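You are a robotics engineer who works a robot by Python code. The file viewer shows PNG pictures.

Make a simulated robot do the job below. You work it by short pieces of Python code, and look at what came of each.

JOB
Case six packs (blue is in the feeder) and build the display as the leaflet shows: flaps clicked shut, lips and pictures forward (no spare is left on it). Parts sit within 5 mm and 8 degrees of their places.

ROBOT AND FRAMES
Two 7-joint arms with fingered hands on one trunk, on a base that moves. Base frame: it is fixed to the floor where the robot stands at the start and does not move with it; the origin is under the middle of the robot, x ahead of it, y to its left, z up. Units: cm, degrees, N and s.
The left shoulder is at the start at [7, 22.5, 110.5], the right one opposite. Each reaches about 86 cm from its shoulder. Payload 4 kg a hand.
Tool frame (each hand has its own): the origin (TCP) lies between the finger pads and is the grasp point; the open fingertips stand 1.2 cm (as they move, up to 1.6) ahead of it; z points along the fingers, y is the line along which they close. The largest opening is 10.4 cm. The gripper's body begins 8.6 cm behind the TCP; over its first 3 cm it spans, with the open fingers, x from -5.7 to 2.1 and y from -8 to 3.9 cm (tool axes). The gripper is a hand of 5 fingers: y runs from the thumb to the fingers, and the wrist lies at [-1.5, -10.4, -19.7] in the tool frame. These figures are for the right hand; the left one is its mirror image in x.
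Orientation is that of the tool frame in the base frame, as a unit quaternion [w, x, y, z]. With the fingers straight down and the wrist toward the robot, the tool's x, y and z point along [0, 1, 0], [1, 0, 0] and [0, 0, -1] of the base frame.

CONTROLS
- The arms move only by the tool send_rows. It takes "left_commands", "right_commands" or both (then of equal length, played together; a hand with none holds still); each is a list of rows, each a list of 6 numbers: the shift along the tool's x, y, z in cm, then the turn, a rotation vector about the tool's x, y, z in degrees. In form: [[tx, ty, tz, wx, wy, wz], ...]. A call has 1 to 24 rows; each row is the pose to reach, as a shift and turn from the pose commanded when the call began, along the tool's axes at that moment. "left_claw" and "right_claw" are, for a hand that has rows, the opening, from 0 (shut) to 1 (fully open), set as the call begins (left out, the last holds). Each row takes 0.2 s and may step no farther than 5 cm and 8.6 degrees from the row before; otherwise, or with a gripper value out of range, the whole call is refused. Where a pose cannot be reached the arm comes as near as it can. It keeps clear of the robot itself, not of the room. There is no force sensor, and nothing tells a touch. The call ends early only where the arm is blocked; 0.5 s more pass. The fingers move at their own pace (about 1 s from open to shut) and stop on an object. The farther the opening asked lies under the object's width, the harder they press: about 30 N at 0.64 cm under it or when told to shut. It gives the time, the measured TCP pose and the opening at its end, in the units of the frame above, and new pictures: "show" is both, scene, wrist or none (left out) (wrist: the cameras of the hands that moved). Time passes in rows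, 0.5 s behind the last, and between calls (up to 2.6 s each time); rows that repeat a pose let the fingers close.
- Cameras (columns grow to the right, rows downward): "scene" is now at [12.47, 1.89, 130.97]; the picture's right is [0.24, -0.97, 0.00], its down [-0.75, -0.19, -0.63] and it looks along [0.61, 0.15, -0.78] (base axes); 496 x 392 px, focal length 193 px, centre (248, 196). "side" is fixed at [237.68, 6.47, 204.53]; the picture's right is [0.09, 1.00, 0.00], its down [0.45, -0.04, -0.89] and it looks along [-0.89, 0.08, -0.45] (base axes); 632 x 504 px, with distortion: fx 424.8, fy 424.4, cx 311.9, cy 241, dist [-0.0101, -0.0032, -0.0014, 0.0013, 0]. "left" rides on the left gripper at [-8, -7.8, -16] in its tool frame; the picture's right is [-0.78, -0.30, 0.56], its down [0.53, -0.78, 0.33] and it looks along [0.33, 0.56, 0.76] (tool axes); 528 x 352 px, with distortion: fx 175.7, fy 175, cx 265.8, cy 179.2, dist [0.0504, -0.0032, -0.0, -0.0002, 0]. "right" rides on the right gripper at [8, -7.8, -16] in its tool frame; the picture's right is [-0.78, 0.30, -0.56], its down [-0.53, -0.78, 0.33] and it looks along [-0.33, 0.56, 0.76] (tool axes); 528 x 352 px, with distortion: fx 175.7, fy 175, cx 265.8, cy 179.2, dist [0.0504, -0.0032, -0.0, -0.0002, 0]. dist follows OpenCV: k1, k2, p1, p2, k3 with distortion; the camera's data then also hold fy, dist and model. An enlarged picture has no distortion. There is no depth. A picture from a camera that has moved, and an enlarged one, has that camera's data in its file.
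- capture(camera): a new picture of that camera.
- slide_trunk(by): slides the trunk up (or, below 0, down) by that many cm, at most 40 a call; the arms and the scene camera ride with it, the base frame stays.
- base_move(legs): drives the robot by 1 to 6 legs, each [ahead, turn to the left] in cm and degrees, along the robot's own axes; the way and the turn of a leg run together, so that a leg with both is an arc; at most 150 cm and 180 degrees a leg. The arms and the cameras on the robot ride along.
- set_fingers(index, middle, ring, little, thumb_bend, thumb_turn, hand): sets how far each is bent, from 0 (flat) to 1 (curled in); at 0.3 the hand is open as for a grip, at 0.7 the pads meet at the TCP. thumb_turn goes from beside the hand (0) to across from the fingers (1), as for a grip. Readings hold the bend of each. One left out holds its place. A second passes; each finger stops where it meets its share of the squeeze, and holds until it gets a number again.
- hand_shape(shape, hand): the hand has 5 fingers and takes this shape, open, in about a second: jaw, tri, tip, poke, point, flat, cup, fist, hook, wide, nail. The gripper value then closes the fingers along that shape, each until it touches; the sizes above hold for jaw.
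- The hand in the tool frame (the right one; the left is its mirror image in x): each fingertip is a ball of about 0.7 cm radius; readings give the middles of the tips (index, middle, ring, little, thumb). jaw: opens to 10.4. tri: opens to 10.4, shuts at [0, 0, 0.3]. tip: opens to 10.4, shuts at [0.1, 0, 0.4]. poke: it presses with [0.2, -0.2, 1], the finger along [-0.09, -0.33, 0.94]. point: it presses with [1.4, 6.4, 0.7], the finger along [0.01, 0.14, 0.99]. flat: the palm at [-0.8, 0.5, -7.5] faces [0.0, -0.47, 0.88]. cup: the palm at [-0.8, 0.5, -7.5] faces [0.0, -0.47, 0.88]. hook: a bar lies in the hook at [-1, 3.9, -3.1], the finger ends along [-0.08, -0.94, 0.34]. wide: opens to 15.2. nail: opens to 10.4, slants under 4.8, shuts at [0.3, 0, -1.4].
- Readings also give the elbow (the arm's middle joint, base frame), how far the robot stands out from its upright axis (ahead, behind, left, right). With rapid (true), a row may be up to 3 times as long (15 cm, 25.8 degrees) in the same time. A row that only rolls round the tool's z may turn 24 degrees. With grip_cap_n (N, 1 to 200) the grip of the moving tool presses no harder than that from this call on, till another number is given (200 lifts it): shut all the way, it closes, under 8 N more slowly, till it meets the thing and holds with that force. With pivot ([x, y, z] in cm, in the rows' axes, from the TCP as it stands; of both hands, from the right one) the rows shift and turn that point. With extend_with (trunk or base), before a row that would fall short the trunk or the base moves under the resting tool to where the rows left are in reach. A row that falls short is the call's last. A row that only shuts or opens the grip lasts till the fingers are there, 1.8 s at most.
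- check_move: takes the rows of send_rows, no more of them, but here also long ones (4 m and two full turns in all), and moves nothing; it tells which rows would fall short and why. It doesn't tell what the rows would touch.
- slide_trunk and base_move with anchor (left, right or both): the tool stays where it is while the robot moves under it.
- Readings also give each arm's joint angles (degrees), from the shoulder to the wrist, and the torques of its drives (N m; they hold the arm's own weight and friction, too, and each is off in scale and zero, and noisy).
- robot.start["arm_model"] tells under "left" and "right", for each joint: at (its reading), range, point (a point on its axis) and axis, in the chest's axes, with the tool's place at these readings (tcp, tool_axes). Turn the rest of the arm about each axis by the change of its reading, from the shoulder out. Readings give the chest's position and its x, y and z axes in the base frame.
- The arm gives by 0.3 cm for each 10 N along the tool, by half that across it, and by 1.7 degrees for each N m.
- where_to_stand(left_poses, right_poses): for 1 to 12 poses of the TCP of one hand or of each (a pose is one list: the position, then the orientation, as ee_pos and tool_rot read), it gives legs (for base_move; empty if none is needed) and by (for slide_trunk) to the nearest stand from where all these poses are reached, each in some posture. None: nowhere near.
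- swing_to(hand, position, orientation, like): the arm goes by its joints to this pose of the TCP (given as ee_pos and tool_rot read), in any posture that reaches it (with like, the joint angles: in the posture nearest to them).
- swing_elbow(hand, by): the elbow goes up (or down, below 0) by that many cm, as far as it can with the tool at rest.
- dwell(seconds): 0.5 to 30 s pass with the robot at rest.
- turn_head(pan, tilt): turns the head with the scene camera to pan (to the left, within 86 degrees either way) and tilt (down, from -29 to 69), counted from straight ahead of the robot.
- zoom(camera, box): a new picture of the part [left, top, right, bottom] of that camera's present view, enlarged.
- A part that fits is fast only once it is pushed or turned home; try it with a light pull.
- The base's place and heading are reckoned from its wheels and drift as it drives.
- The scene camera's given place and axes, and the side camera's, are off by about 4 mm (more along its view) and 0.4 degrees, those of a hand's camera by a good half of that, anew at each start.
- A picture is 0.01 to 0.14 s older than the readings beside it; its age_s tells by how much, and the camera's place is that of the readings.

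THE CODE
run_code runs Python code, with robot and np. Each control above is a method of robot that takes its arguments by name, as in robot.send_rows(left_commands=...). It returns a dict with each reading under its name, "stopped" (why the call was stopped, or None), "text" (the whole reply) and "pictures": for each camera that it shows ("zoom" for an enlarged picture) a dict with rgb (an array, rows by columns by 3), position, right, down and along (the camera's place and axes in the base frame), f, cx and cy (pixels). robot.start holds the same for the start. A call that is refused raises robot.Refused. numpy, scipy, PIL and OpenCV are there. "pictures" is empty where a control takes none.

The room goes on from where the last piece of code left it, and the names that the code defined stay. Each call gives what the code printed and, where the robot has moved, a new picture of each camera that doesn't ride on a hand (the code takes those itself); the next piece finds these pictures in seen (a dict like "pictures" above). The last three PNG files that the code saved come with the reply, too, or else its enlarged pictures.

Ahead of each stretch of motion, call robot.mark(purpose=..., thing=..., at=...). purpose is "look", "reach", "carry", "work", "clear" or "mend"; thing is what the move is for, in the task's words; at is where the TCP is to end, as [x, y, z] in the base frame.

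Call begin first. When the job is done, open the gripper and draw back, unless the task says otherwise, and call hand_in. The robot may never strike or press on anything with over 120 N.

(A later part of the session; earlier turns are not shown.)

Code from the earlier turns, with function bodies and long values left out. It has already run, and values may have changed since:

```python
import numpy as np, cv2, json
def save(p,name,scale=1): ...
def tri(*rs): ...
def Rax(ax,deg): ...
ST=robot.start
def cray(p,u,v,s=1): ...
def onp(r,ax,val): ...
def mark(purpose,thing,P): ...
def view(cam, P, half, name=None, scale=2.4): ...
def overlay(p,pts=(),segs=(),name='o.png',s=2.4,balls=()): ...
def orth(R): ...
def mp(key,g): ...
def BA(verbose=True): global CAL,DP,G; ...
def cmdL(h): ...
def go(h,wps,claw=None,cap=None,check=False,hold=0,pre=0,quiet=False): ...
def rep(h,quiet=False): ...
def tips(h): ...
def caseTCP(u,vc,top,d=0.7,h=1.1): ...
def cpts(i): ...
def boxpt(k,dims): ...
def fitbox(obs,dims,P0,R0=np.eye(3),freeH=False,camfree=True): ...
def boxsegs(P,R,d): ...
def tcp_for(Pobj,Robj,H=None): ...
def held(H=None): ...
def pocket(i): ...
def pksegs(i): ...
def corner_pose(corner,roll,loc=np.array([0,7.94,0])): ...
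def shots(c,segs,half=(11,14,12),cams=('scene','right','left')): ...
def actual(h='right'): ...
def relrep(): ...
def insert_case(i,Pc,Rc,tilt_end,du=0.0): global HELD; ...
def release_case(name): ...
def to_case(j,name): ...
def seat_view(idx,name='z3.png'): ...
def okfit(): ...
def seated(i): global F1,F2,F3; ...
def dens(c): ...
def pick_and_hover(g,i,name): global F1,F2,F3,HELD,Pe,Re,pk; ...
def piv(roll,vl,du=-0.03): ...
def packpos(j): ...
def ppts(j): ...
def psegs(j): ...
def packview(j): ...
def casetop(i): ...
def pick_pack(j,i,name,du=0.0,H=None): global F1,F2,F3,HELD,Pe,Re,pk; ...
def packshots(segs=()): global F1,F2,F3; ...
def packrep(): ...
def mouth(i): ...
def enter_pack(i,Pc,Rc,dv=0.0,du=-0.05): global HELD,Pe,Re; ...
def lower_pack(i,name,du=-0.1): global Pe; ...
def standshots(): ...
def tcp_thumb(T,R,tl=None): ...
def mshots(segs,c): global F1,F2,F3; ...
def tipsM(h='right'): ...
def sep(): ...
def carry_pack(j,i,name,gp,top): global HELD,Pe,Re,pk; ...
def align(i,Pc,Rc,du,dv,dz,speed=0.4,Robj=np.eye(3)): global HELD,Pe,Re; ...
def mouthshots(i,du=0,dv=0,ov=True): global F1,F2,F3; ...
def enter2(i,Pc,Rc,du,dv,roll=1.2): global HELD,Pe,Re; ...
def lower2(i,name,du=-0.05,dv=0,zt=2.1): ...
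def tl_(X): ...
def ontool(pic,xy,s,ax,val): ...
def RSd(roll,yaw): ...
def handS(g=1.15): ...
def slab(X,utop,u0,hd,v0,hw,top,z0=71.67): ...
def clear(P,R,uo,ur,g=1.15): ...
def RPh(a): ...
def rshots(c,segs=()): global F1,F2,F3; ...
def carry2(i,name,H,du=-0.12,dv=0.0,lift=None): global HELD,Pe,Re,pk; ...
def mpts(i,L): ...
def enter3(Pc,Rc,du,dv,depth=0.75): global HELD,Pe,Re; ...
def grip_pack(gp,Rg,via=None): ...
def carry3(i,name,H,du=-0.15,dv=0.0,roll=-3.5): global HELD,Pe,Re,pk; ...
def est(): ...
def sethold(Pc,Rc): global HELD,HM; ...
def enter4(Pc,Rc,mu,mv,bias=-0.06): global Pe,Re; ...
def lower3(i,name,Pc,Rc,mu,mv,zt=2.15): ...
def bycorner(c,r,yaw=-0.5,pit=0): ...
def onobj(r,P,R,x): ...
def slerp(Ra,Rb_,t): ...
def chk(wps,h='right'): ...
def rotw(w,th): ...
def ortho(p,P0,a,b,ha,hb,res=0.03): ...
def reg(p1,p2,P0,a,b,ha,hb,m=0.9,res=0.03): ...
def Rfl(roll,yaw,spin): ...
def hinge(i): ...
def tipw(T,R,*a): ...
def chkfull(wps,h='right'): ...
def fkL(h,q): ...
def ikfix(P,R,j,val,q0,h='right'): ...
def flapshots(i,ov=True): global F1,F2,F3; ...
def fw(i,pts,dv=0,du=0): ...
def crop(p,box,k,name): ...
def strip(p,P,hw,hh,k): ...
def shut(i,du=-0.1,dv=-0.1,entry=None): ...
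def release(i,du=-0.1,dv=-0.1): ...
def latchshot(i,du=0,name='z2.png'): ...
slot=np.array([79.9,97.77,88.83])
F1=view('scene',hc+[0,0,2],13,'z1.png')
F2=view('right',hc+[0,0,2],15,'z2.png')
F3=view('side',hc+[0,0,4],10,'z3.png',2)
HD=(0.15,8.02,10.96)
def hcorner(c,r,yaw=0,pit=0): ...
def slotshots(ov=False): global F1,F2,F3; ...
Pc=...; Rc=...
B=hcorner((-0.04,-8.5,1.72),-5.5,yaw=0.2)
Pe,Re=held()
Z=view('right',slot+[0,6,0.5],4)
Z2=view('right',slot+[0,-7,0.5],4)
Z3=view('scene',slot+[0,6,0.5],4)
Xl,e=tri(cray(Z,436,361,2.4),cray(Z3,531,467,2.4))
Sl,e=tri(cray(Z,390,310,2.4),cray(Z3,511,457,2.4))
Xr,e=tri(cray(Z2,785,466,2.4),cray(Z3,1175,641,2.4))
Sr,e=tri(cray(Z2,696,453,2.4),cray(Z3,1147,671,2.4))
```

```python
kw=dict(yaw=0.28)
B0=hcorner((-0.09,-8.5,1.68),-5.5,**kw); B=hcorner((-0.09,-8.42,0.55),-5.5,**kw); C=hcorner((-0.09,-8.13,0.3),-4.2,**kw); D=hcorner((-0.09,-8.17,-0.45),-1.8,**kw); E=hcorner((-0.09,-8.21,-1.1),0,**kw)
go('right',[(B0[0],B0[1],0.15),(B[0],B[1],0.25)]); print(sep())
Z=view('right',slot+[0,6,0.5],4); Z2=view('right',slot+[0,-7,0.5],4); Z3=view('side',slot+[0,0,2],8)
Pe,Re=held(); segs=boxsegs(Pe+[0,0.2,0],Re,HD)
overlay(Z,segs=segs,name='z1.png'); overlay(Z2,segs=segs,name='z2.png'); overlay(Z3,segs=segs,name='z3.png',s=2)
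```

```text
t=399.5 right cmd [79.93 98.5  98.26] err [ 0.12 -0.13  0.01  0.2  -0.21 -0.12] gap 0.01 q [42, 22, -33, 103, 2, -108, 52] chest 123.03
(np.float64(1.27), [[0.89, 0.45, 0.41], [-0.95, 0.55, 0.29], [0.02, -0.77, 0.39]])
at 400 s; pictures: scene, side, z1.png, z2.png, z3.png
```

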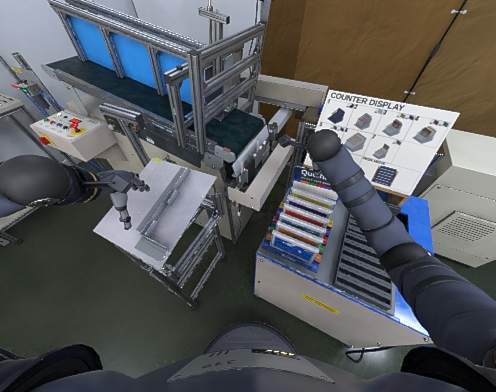

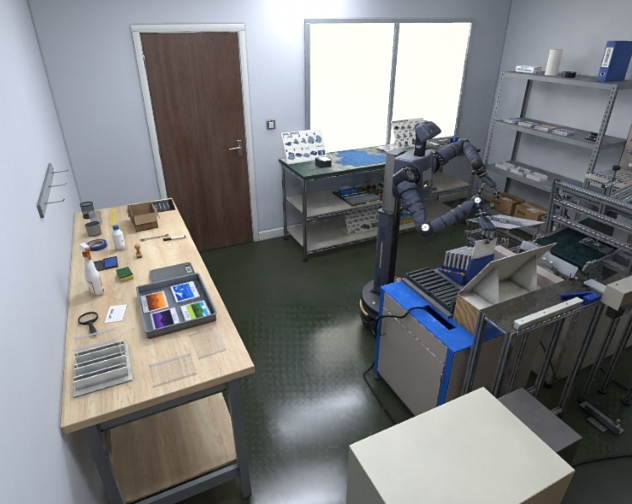

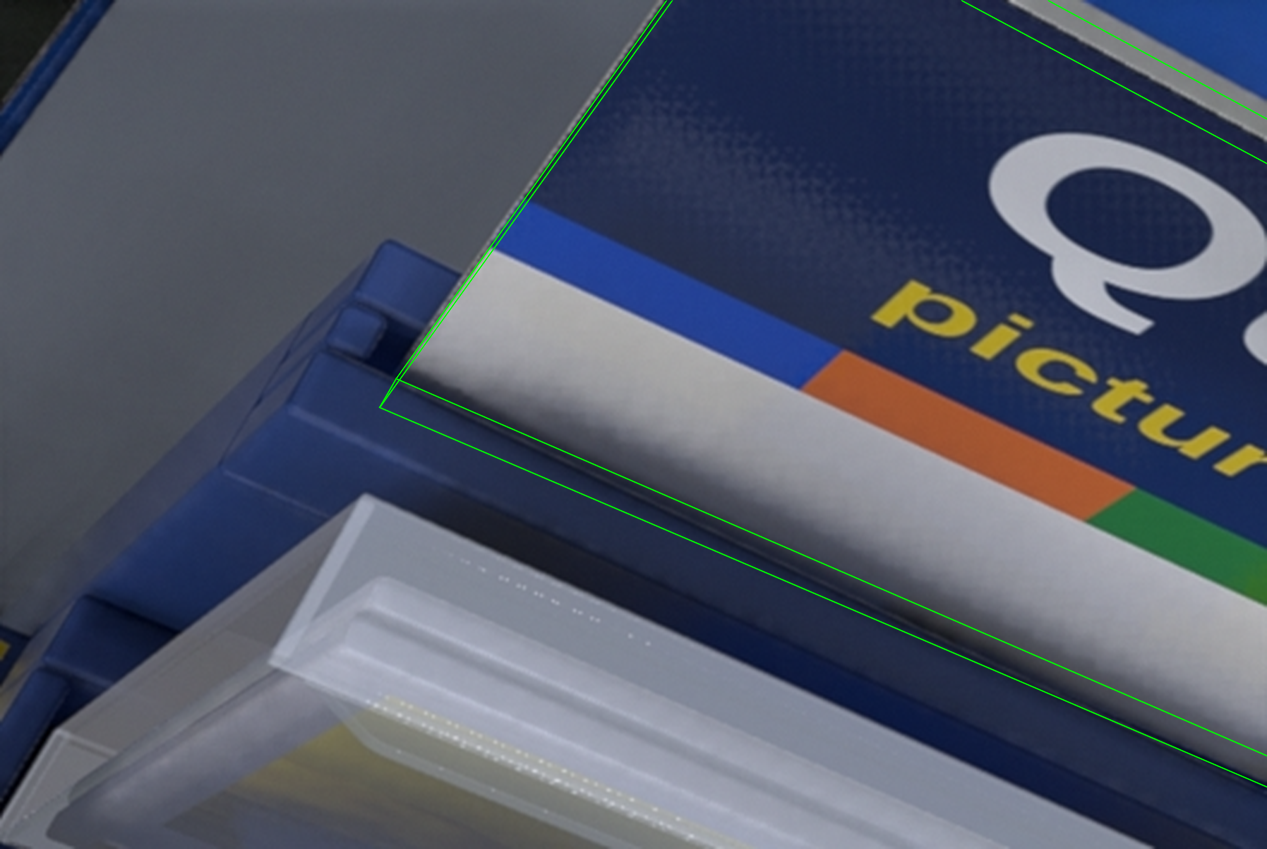

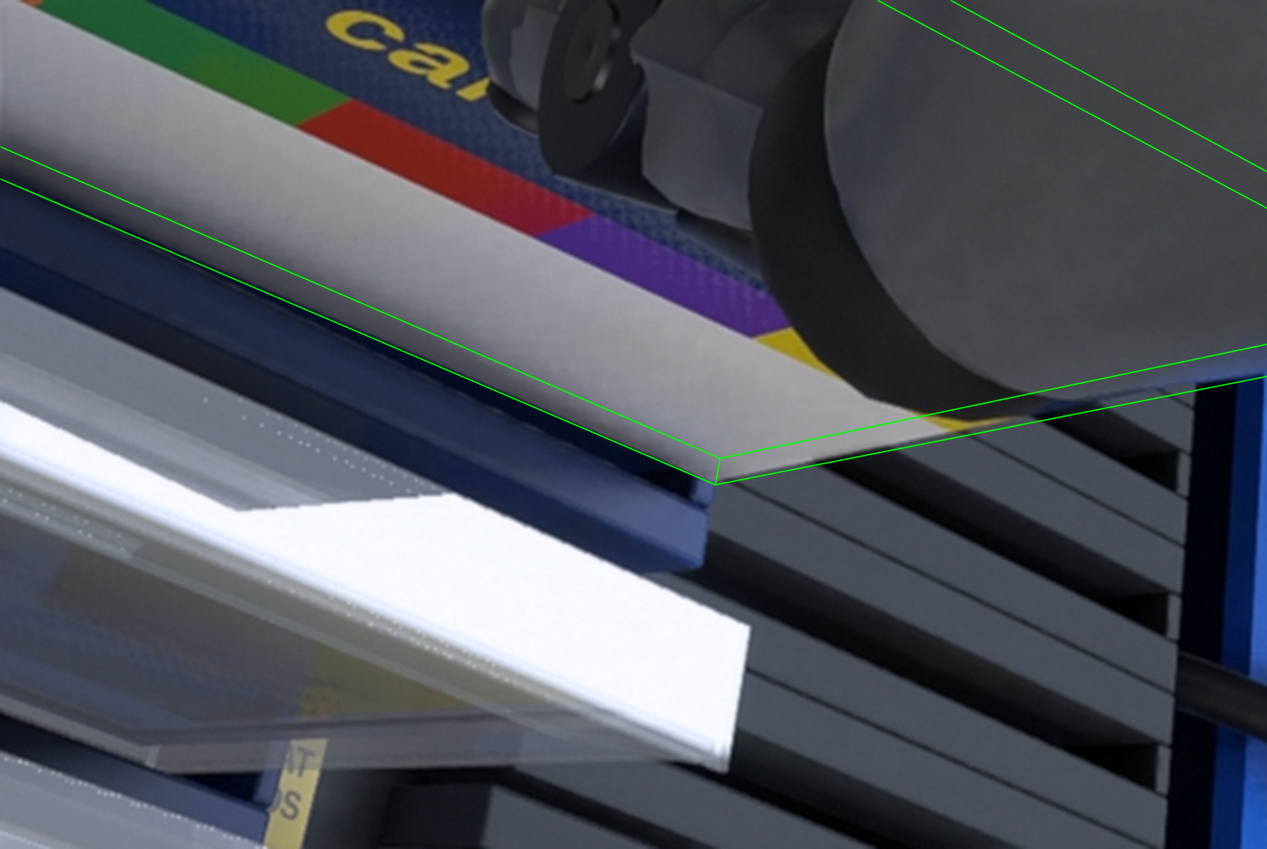

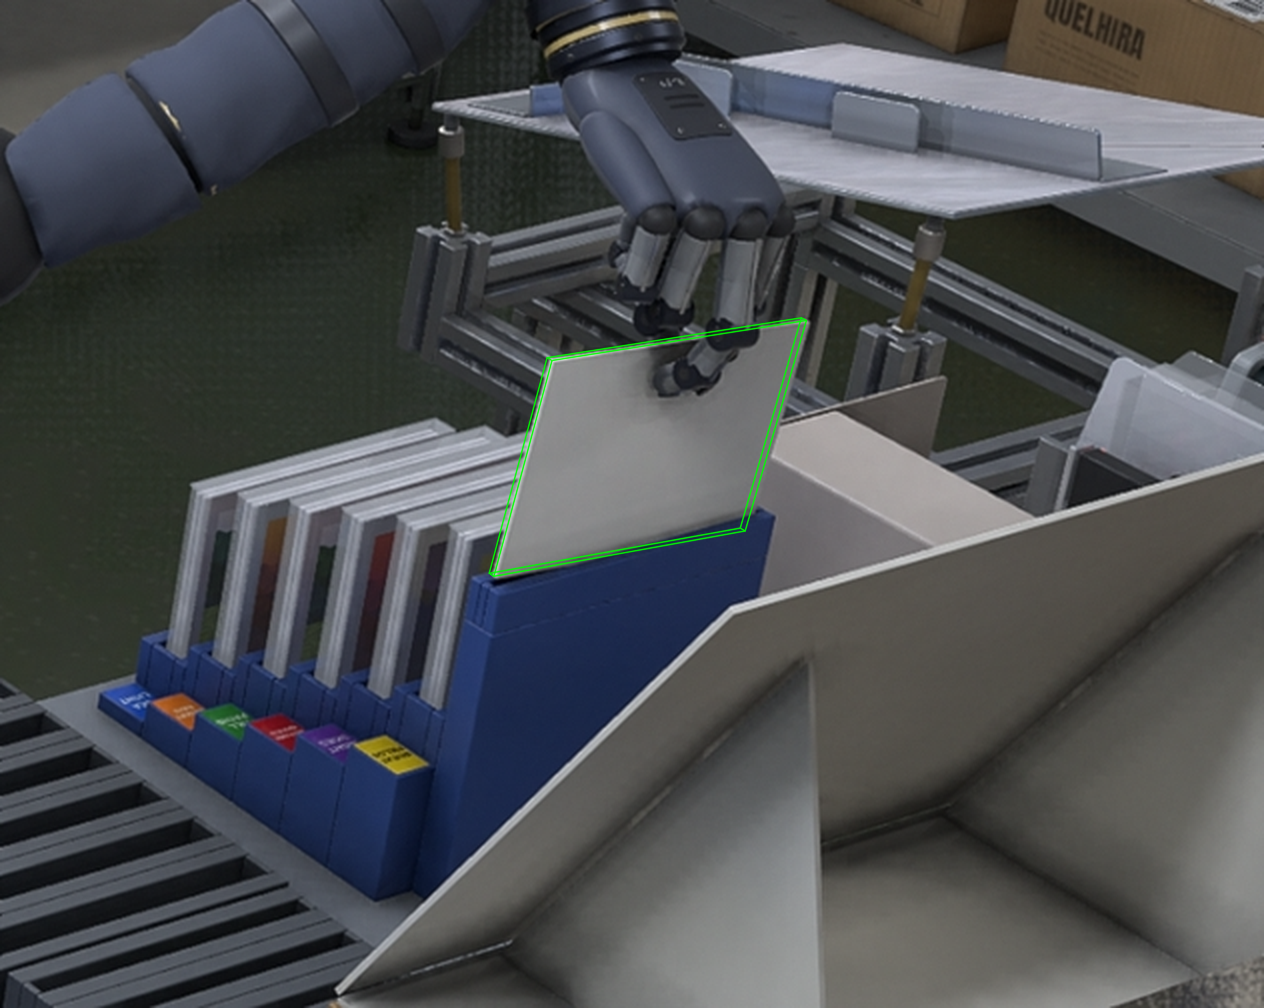

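```python
C=hcorner((-0.1,-8.10,0.3),-4.2,**kw); D=hcorner((-0.1,-8.14,-0.45),-1.8,**kw); E=hcorner((-0.1,-8.2,-1.1),0,**kw); Fh=hcorner((-0.1,-8.2,-1.9),0,**kw)
mark('carry','header card',Fh[0])
go('right',[(C[0],C[1],0.2),(D[0],D[1],0.25),(E[0],E[1],0.3),(Fh[0],Fh[1],0.3)]); print(sep(),ST['right_joint torques'])
c=slot+[0,0,3.5]; F1=view('scene',c,12); F2=view('right',c,14); F3=view('side',c,12)
Pe,Re=held(); segs=boxsegs(Pe+[0.1,0.2,0],Re,HD)
overlay(F1,segs=segs,name='z1.png'); overlay(F2,segs=segs,name='z2.png'); overlay(F3,segs=segs,name='z3.png',s=2)
```

```text
t=402.2 right cmd [79.93 97.83 96.65] err [-0.02 -0.17 -0.12 -0.05 -0.08 -0.1 ] gap 0.01 q [37, 25, -30, 106, 4, -102, 55] chest 123.08
(np.float64(1.28), [[0.8, 0.44, 0.45], [-0.94, 0.5, 0.42], [-0.08, -0.81, 0.28]]) [13.84, 2.97, 3.73, 4.7, -0.84, 0.54, -0.01]
at 402 s; pictures: scene, side, z1.png, z2.png, z3.png
```

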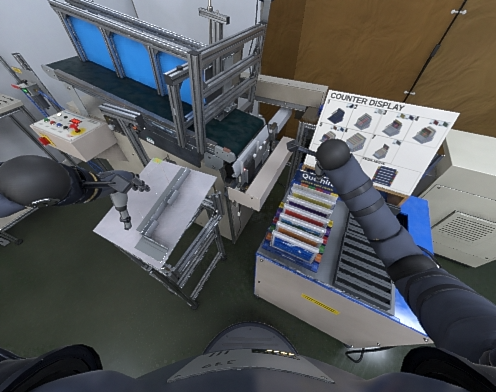

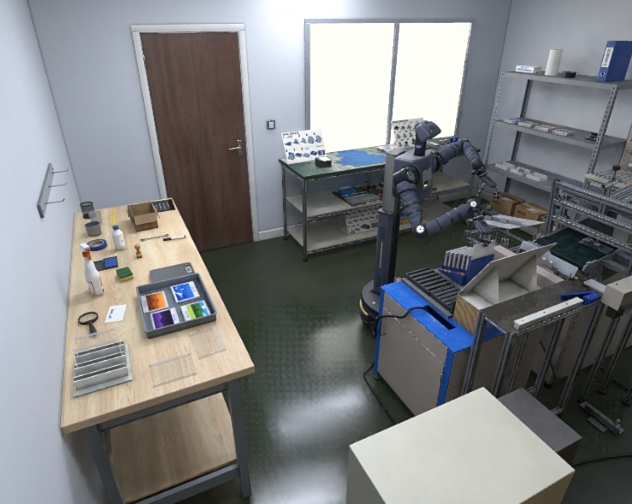

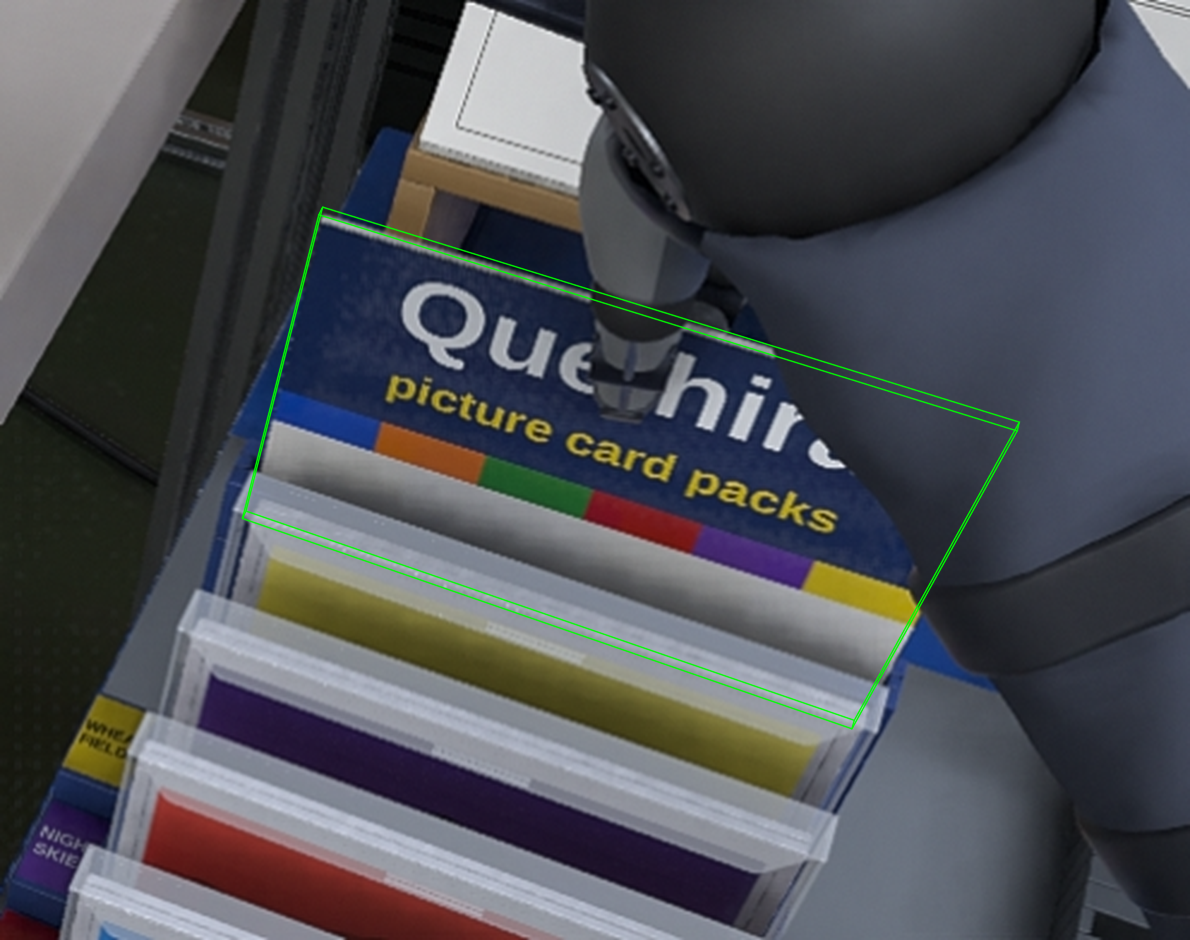

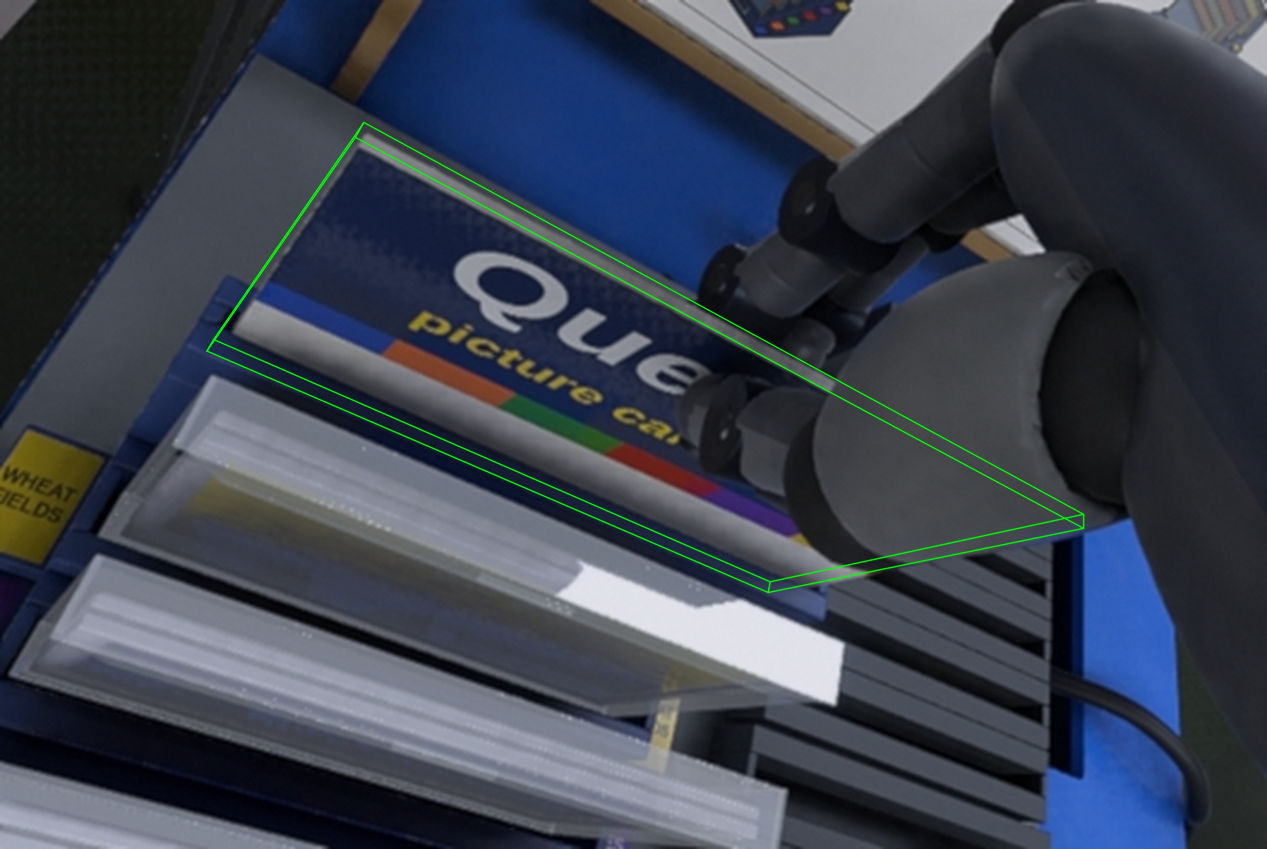

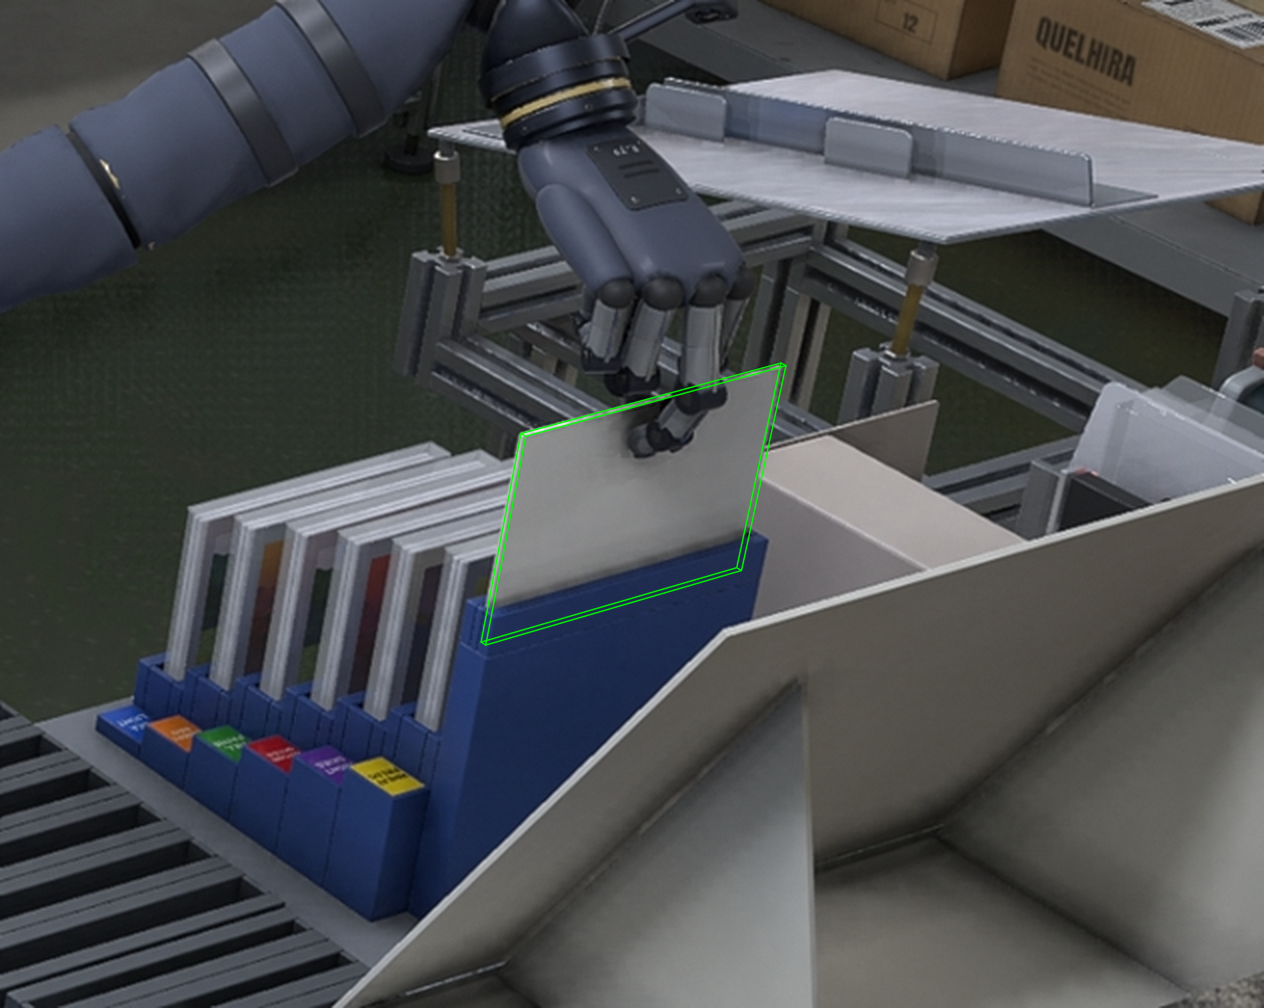

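```python
Gh=hcorner((-0.08,-8.15,-2.55),0,**kw)
mark('work','header card',Gh[0])
go('right',[(Gh[0],Gh[1],0.2)]); print(sep(),ST['right_joint torques'])
F3a=view('side',c,12); F1a=view('scene',c,12)
mark('clear','header card',Gh[0]+[0,0,5])
go('right',[(Gh[0]+[0,0,5],Gh[1],1.3)],claw=0.3,pre=3)
F1=view('scene',c,12,'z1.png'); F3=view('side',c,12,'z3.png',2); save(F3a,'z2.png',2)
```

```text
t=403.2 right cmd [79.95 97.88 96.  ] err [ 0.06 -0.08  0.46  0.15 -0.37 -0.25] gap 0.01 q [37, 25, -30, 106, 4, -102, 56] chest 123.03
(np.float64(1.28), [[0.8, 0.44, 0.45], [-0.94, 0.5, 0.42], [-0.08, -0.81, 0.28]]) [10.48, 2.29, 2.37, 2.9, -0.01, 0.24, -0.1]
t=406.3 right cmd [ 79.95  97.88 101.  ] err [-0.05 -0.11  0.11  0.11 -0.11 -0.1 ] gap 3.13 q [42, 24, -29, 107, 6, -108, 53] chest 123.12
at 406 s; pictures: scene, side, z1.png, z3.png, z2.png
```

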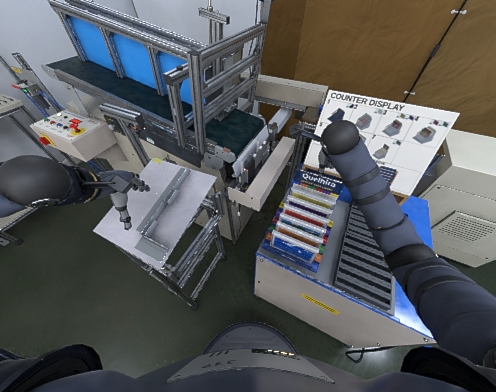

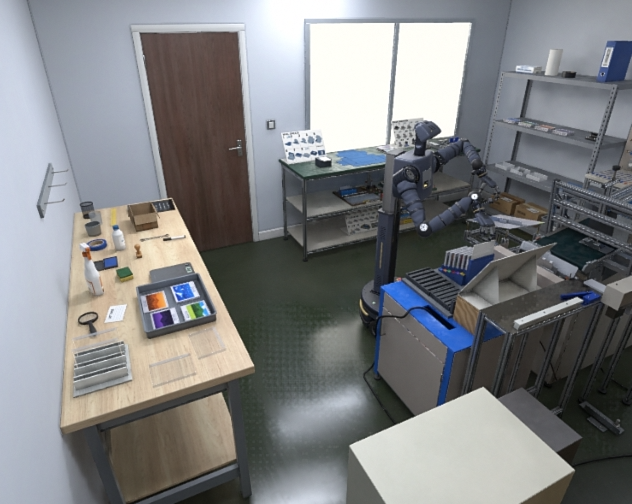

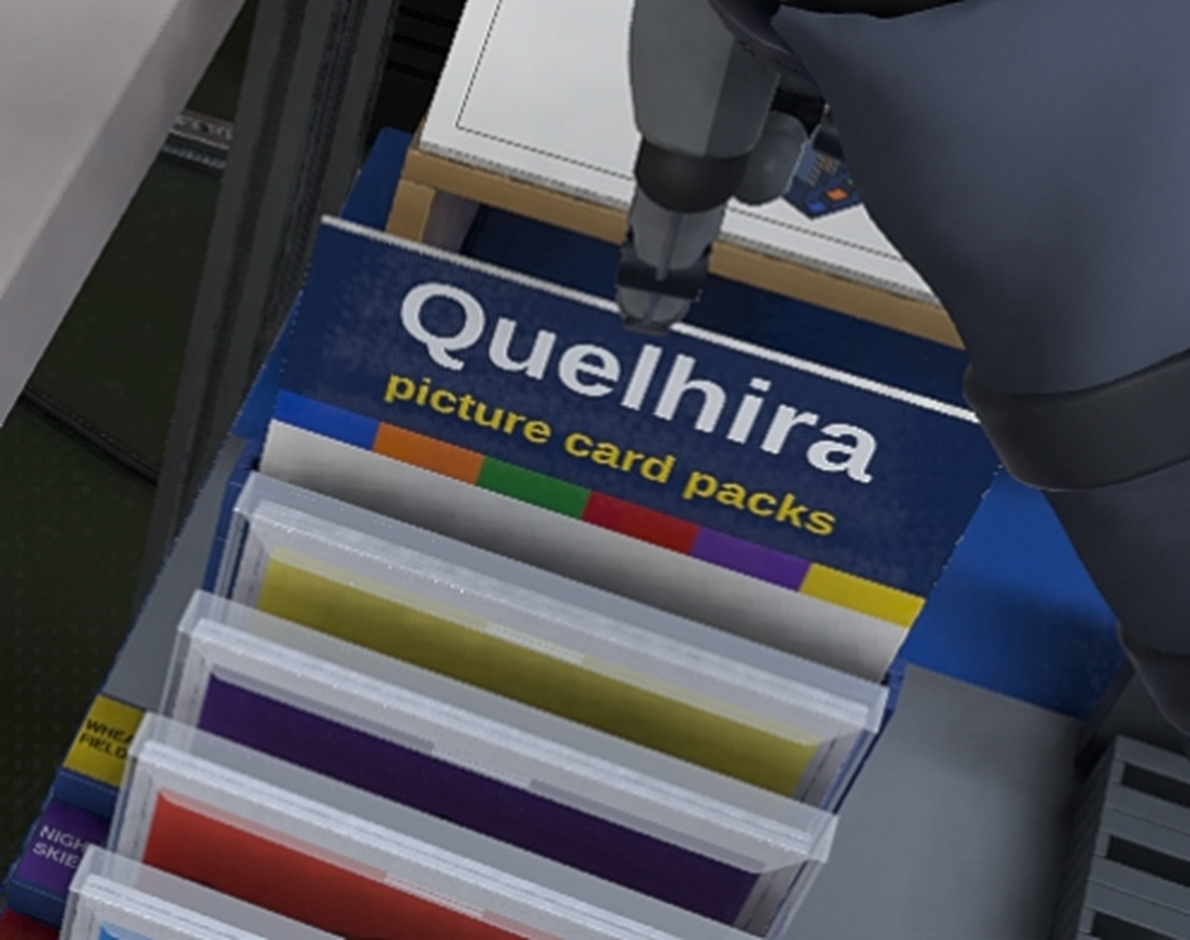

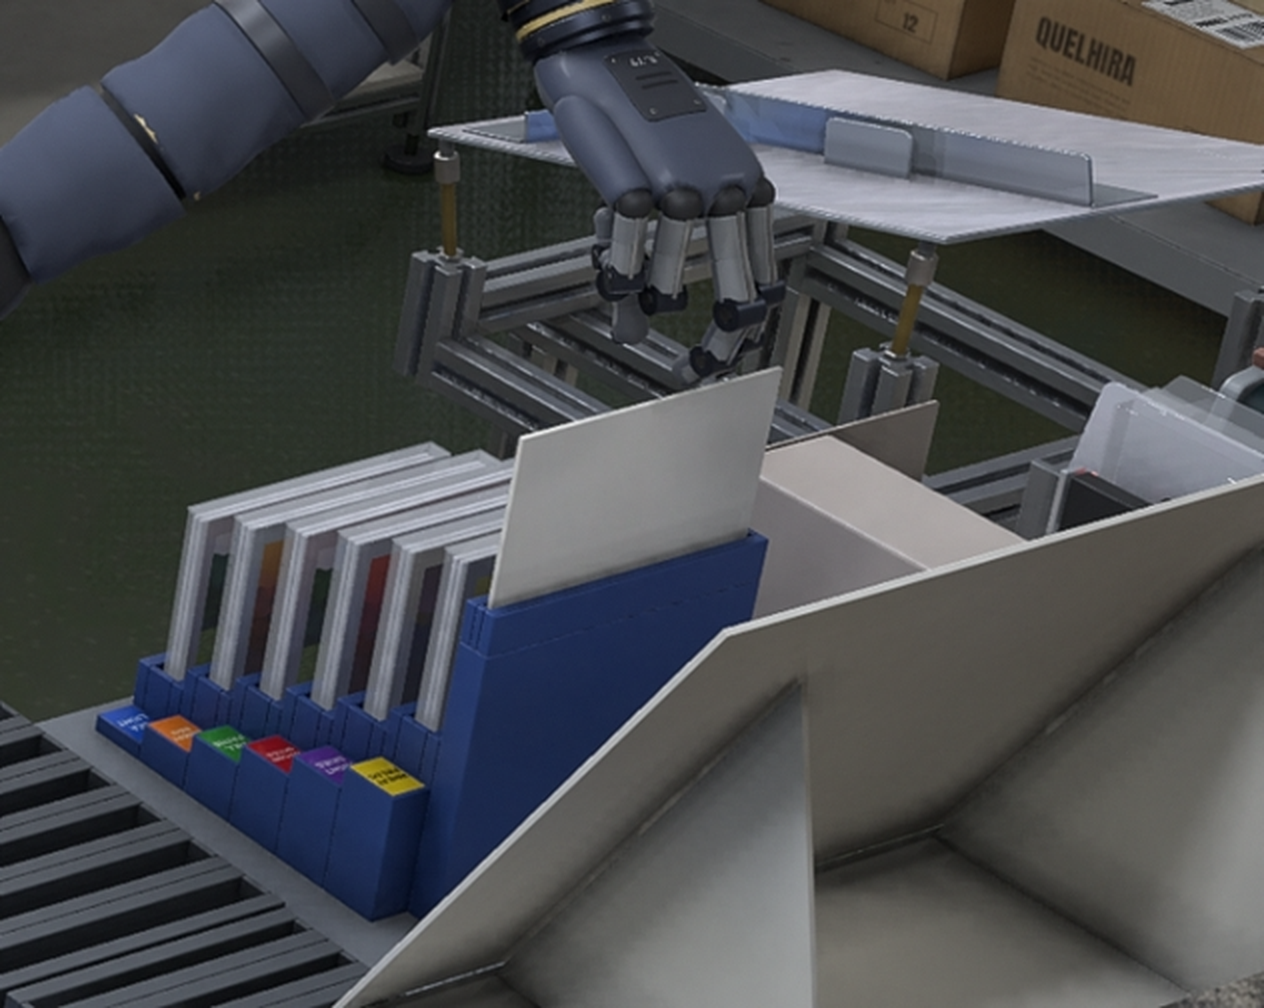

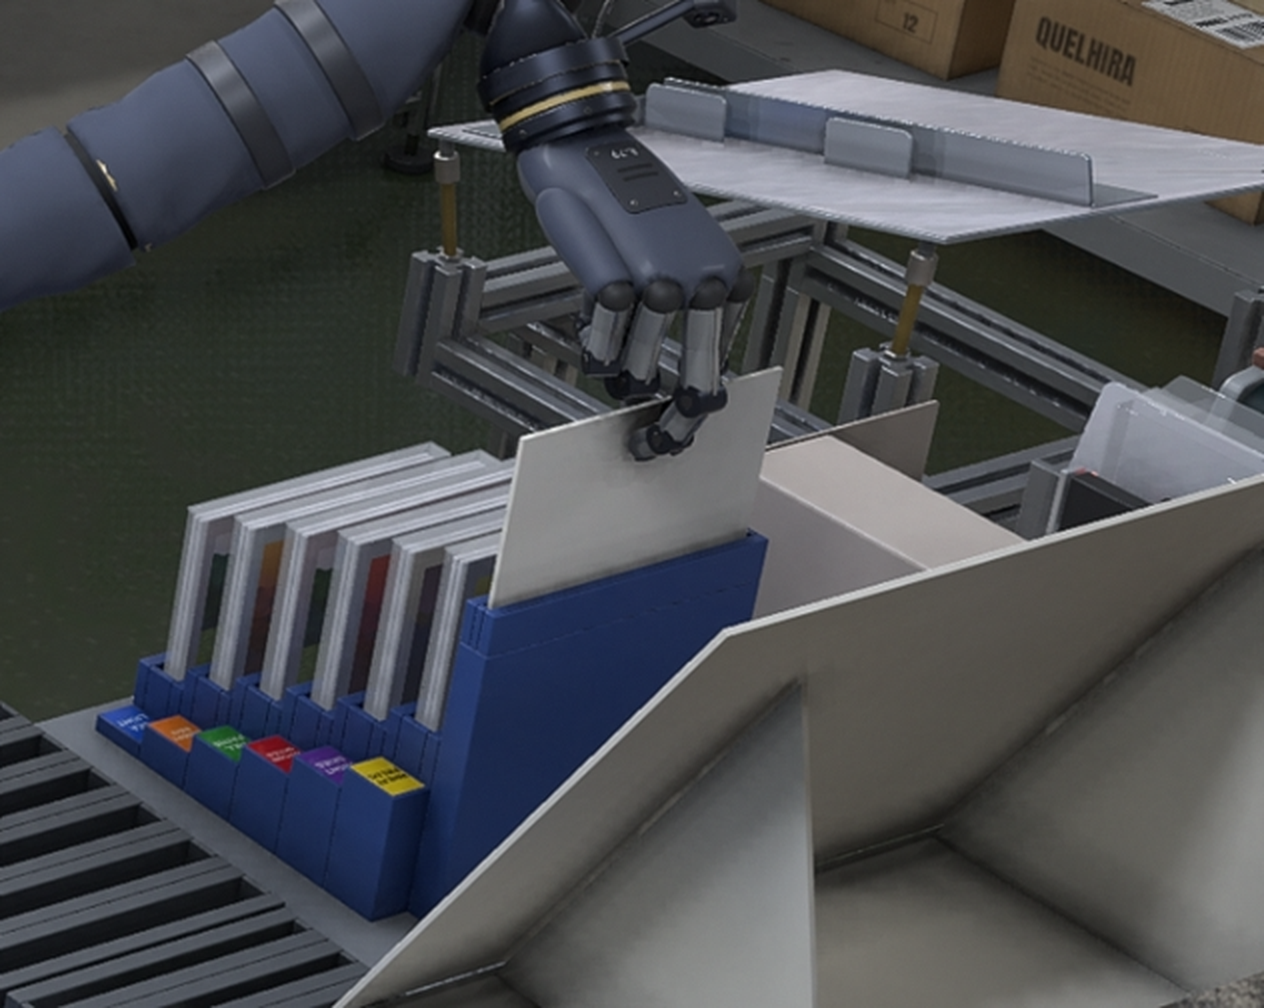

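```python
p0,R0=cmdL('right'); pe=np.array([74,72,103.])
w=[(np.array([78.5,88,103.]),R0,2.5,4.0),(pe,R0,3.0)]
if go('right',w,check=True):
    mark('clear','display',pe); go('right',w,claw=1.0)
c=np.array([69,97.8,86.])
E1=view('scene',c,19); E3=view('side',c,14); E2=view('right',c,22)
save(E1,'z1.png',2.4); save(E2,'z2.png',2.4); save(E3,'z3.png',2)
```

```text
11 rows; every row is in reach
t=409.0 right cmd [ 74.  72. 103.] err [-0.16  0.13  0.08 -0.12  0.02  0.06] gap 9.77 q [1, 48, 22, 133, 33, -103, 39] chest 123.07
at 412 s; pictures: scene, side, z1.png, z2.png, z3.png
```

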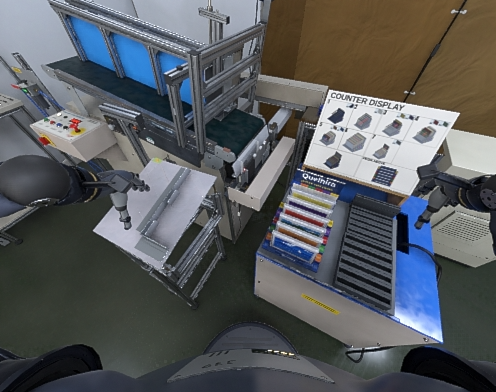

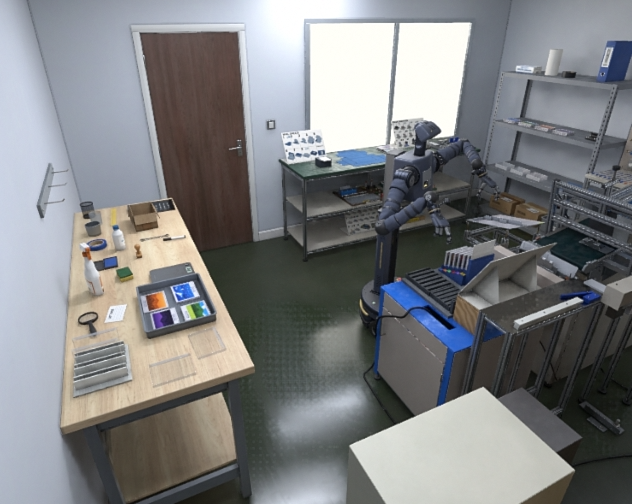

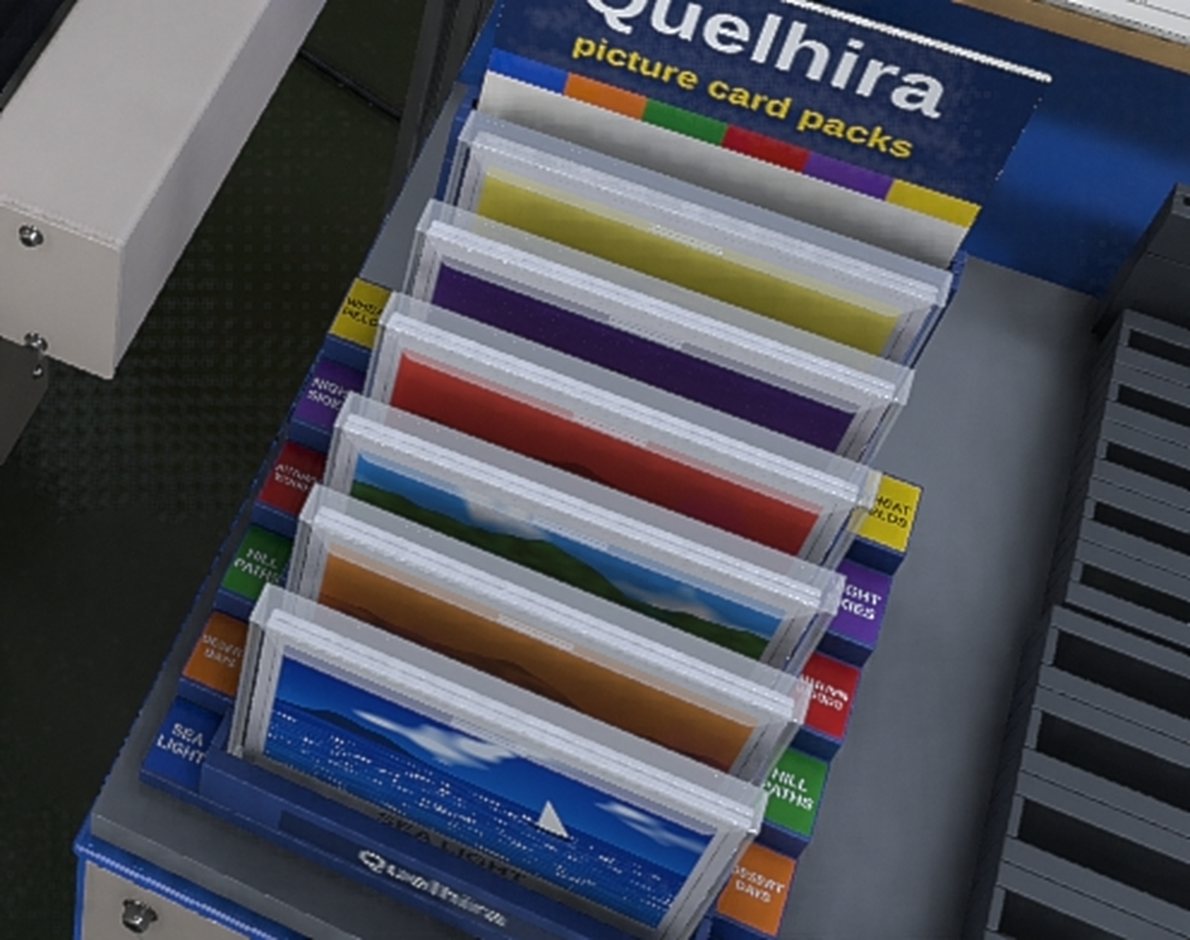

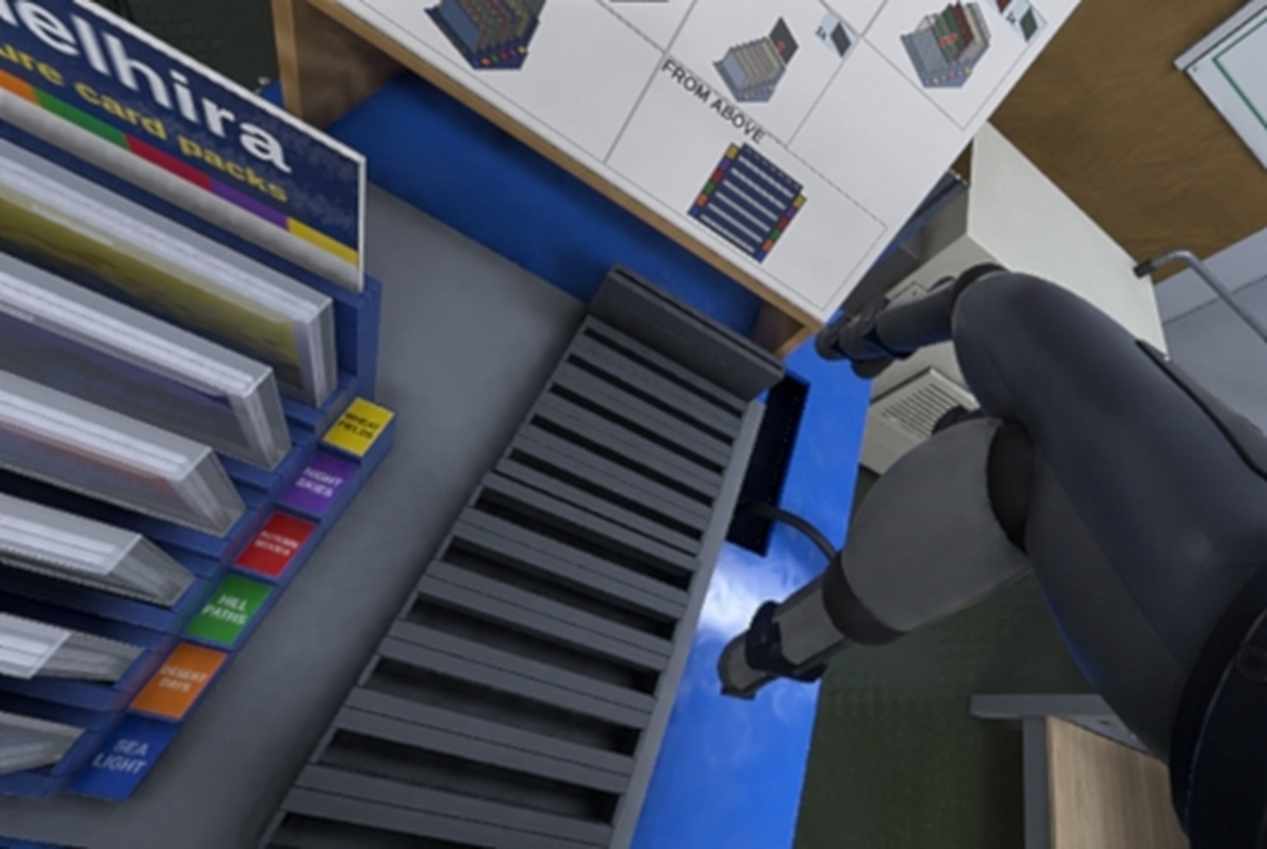

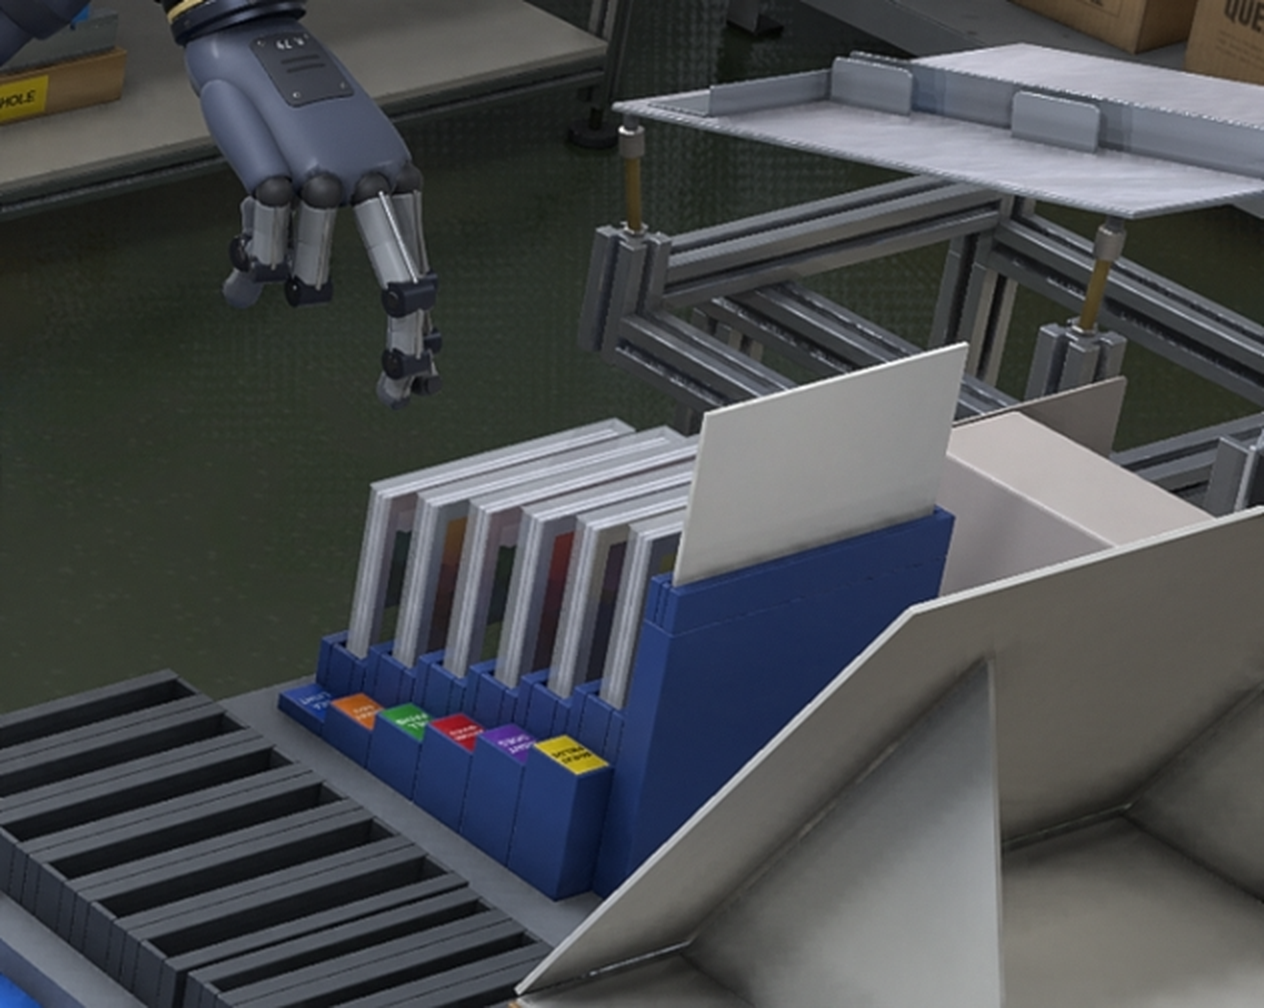

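```python
from PIL import Image
r=robot.capture(camera='scene')
Image.fromarray(r['pictures']['scene']['rgb']).resize((992,784),Image.LANCZOS).save('final_scene.png')
r2=robot.capture(camera='side')
Image.fromarray(r2['pictures']['side']['rgb']).resize((1264,1008),Image.LANCZOS).save('final_side.png')
print(r['text'][:1500])
```

```text
taken
at 414 s; pictures: final_scene.png, final_side.png
```

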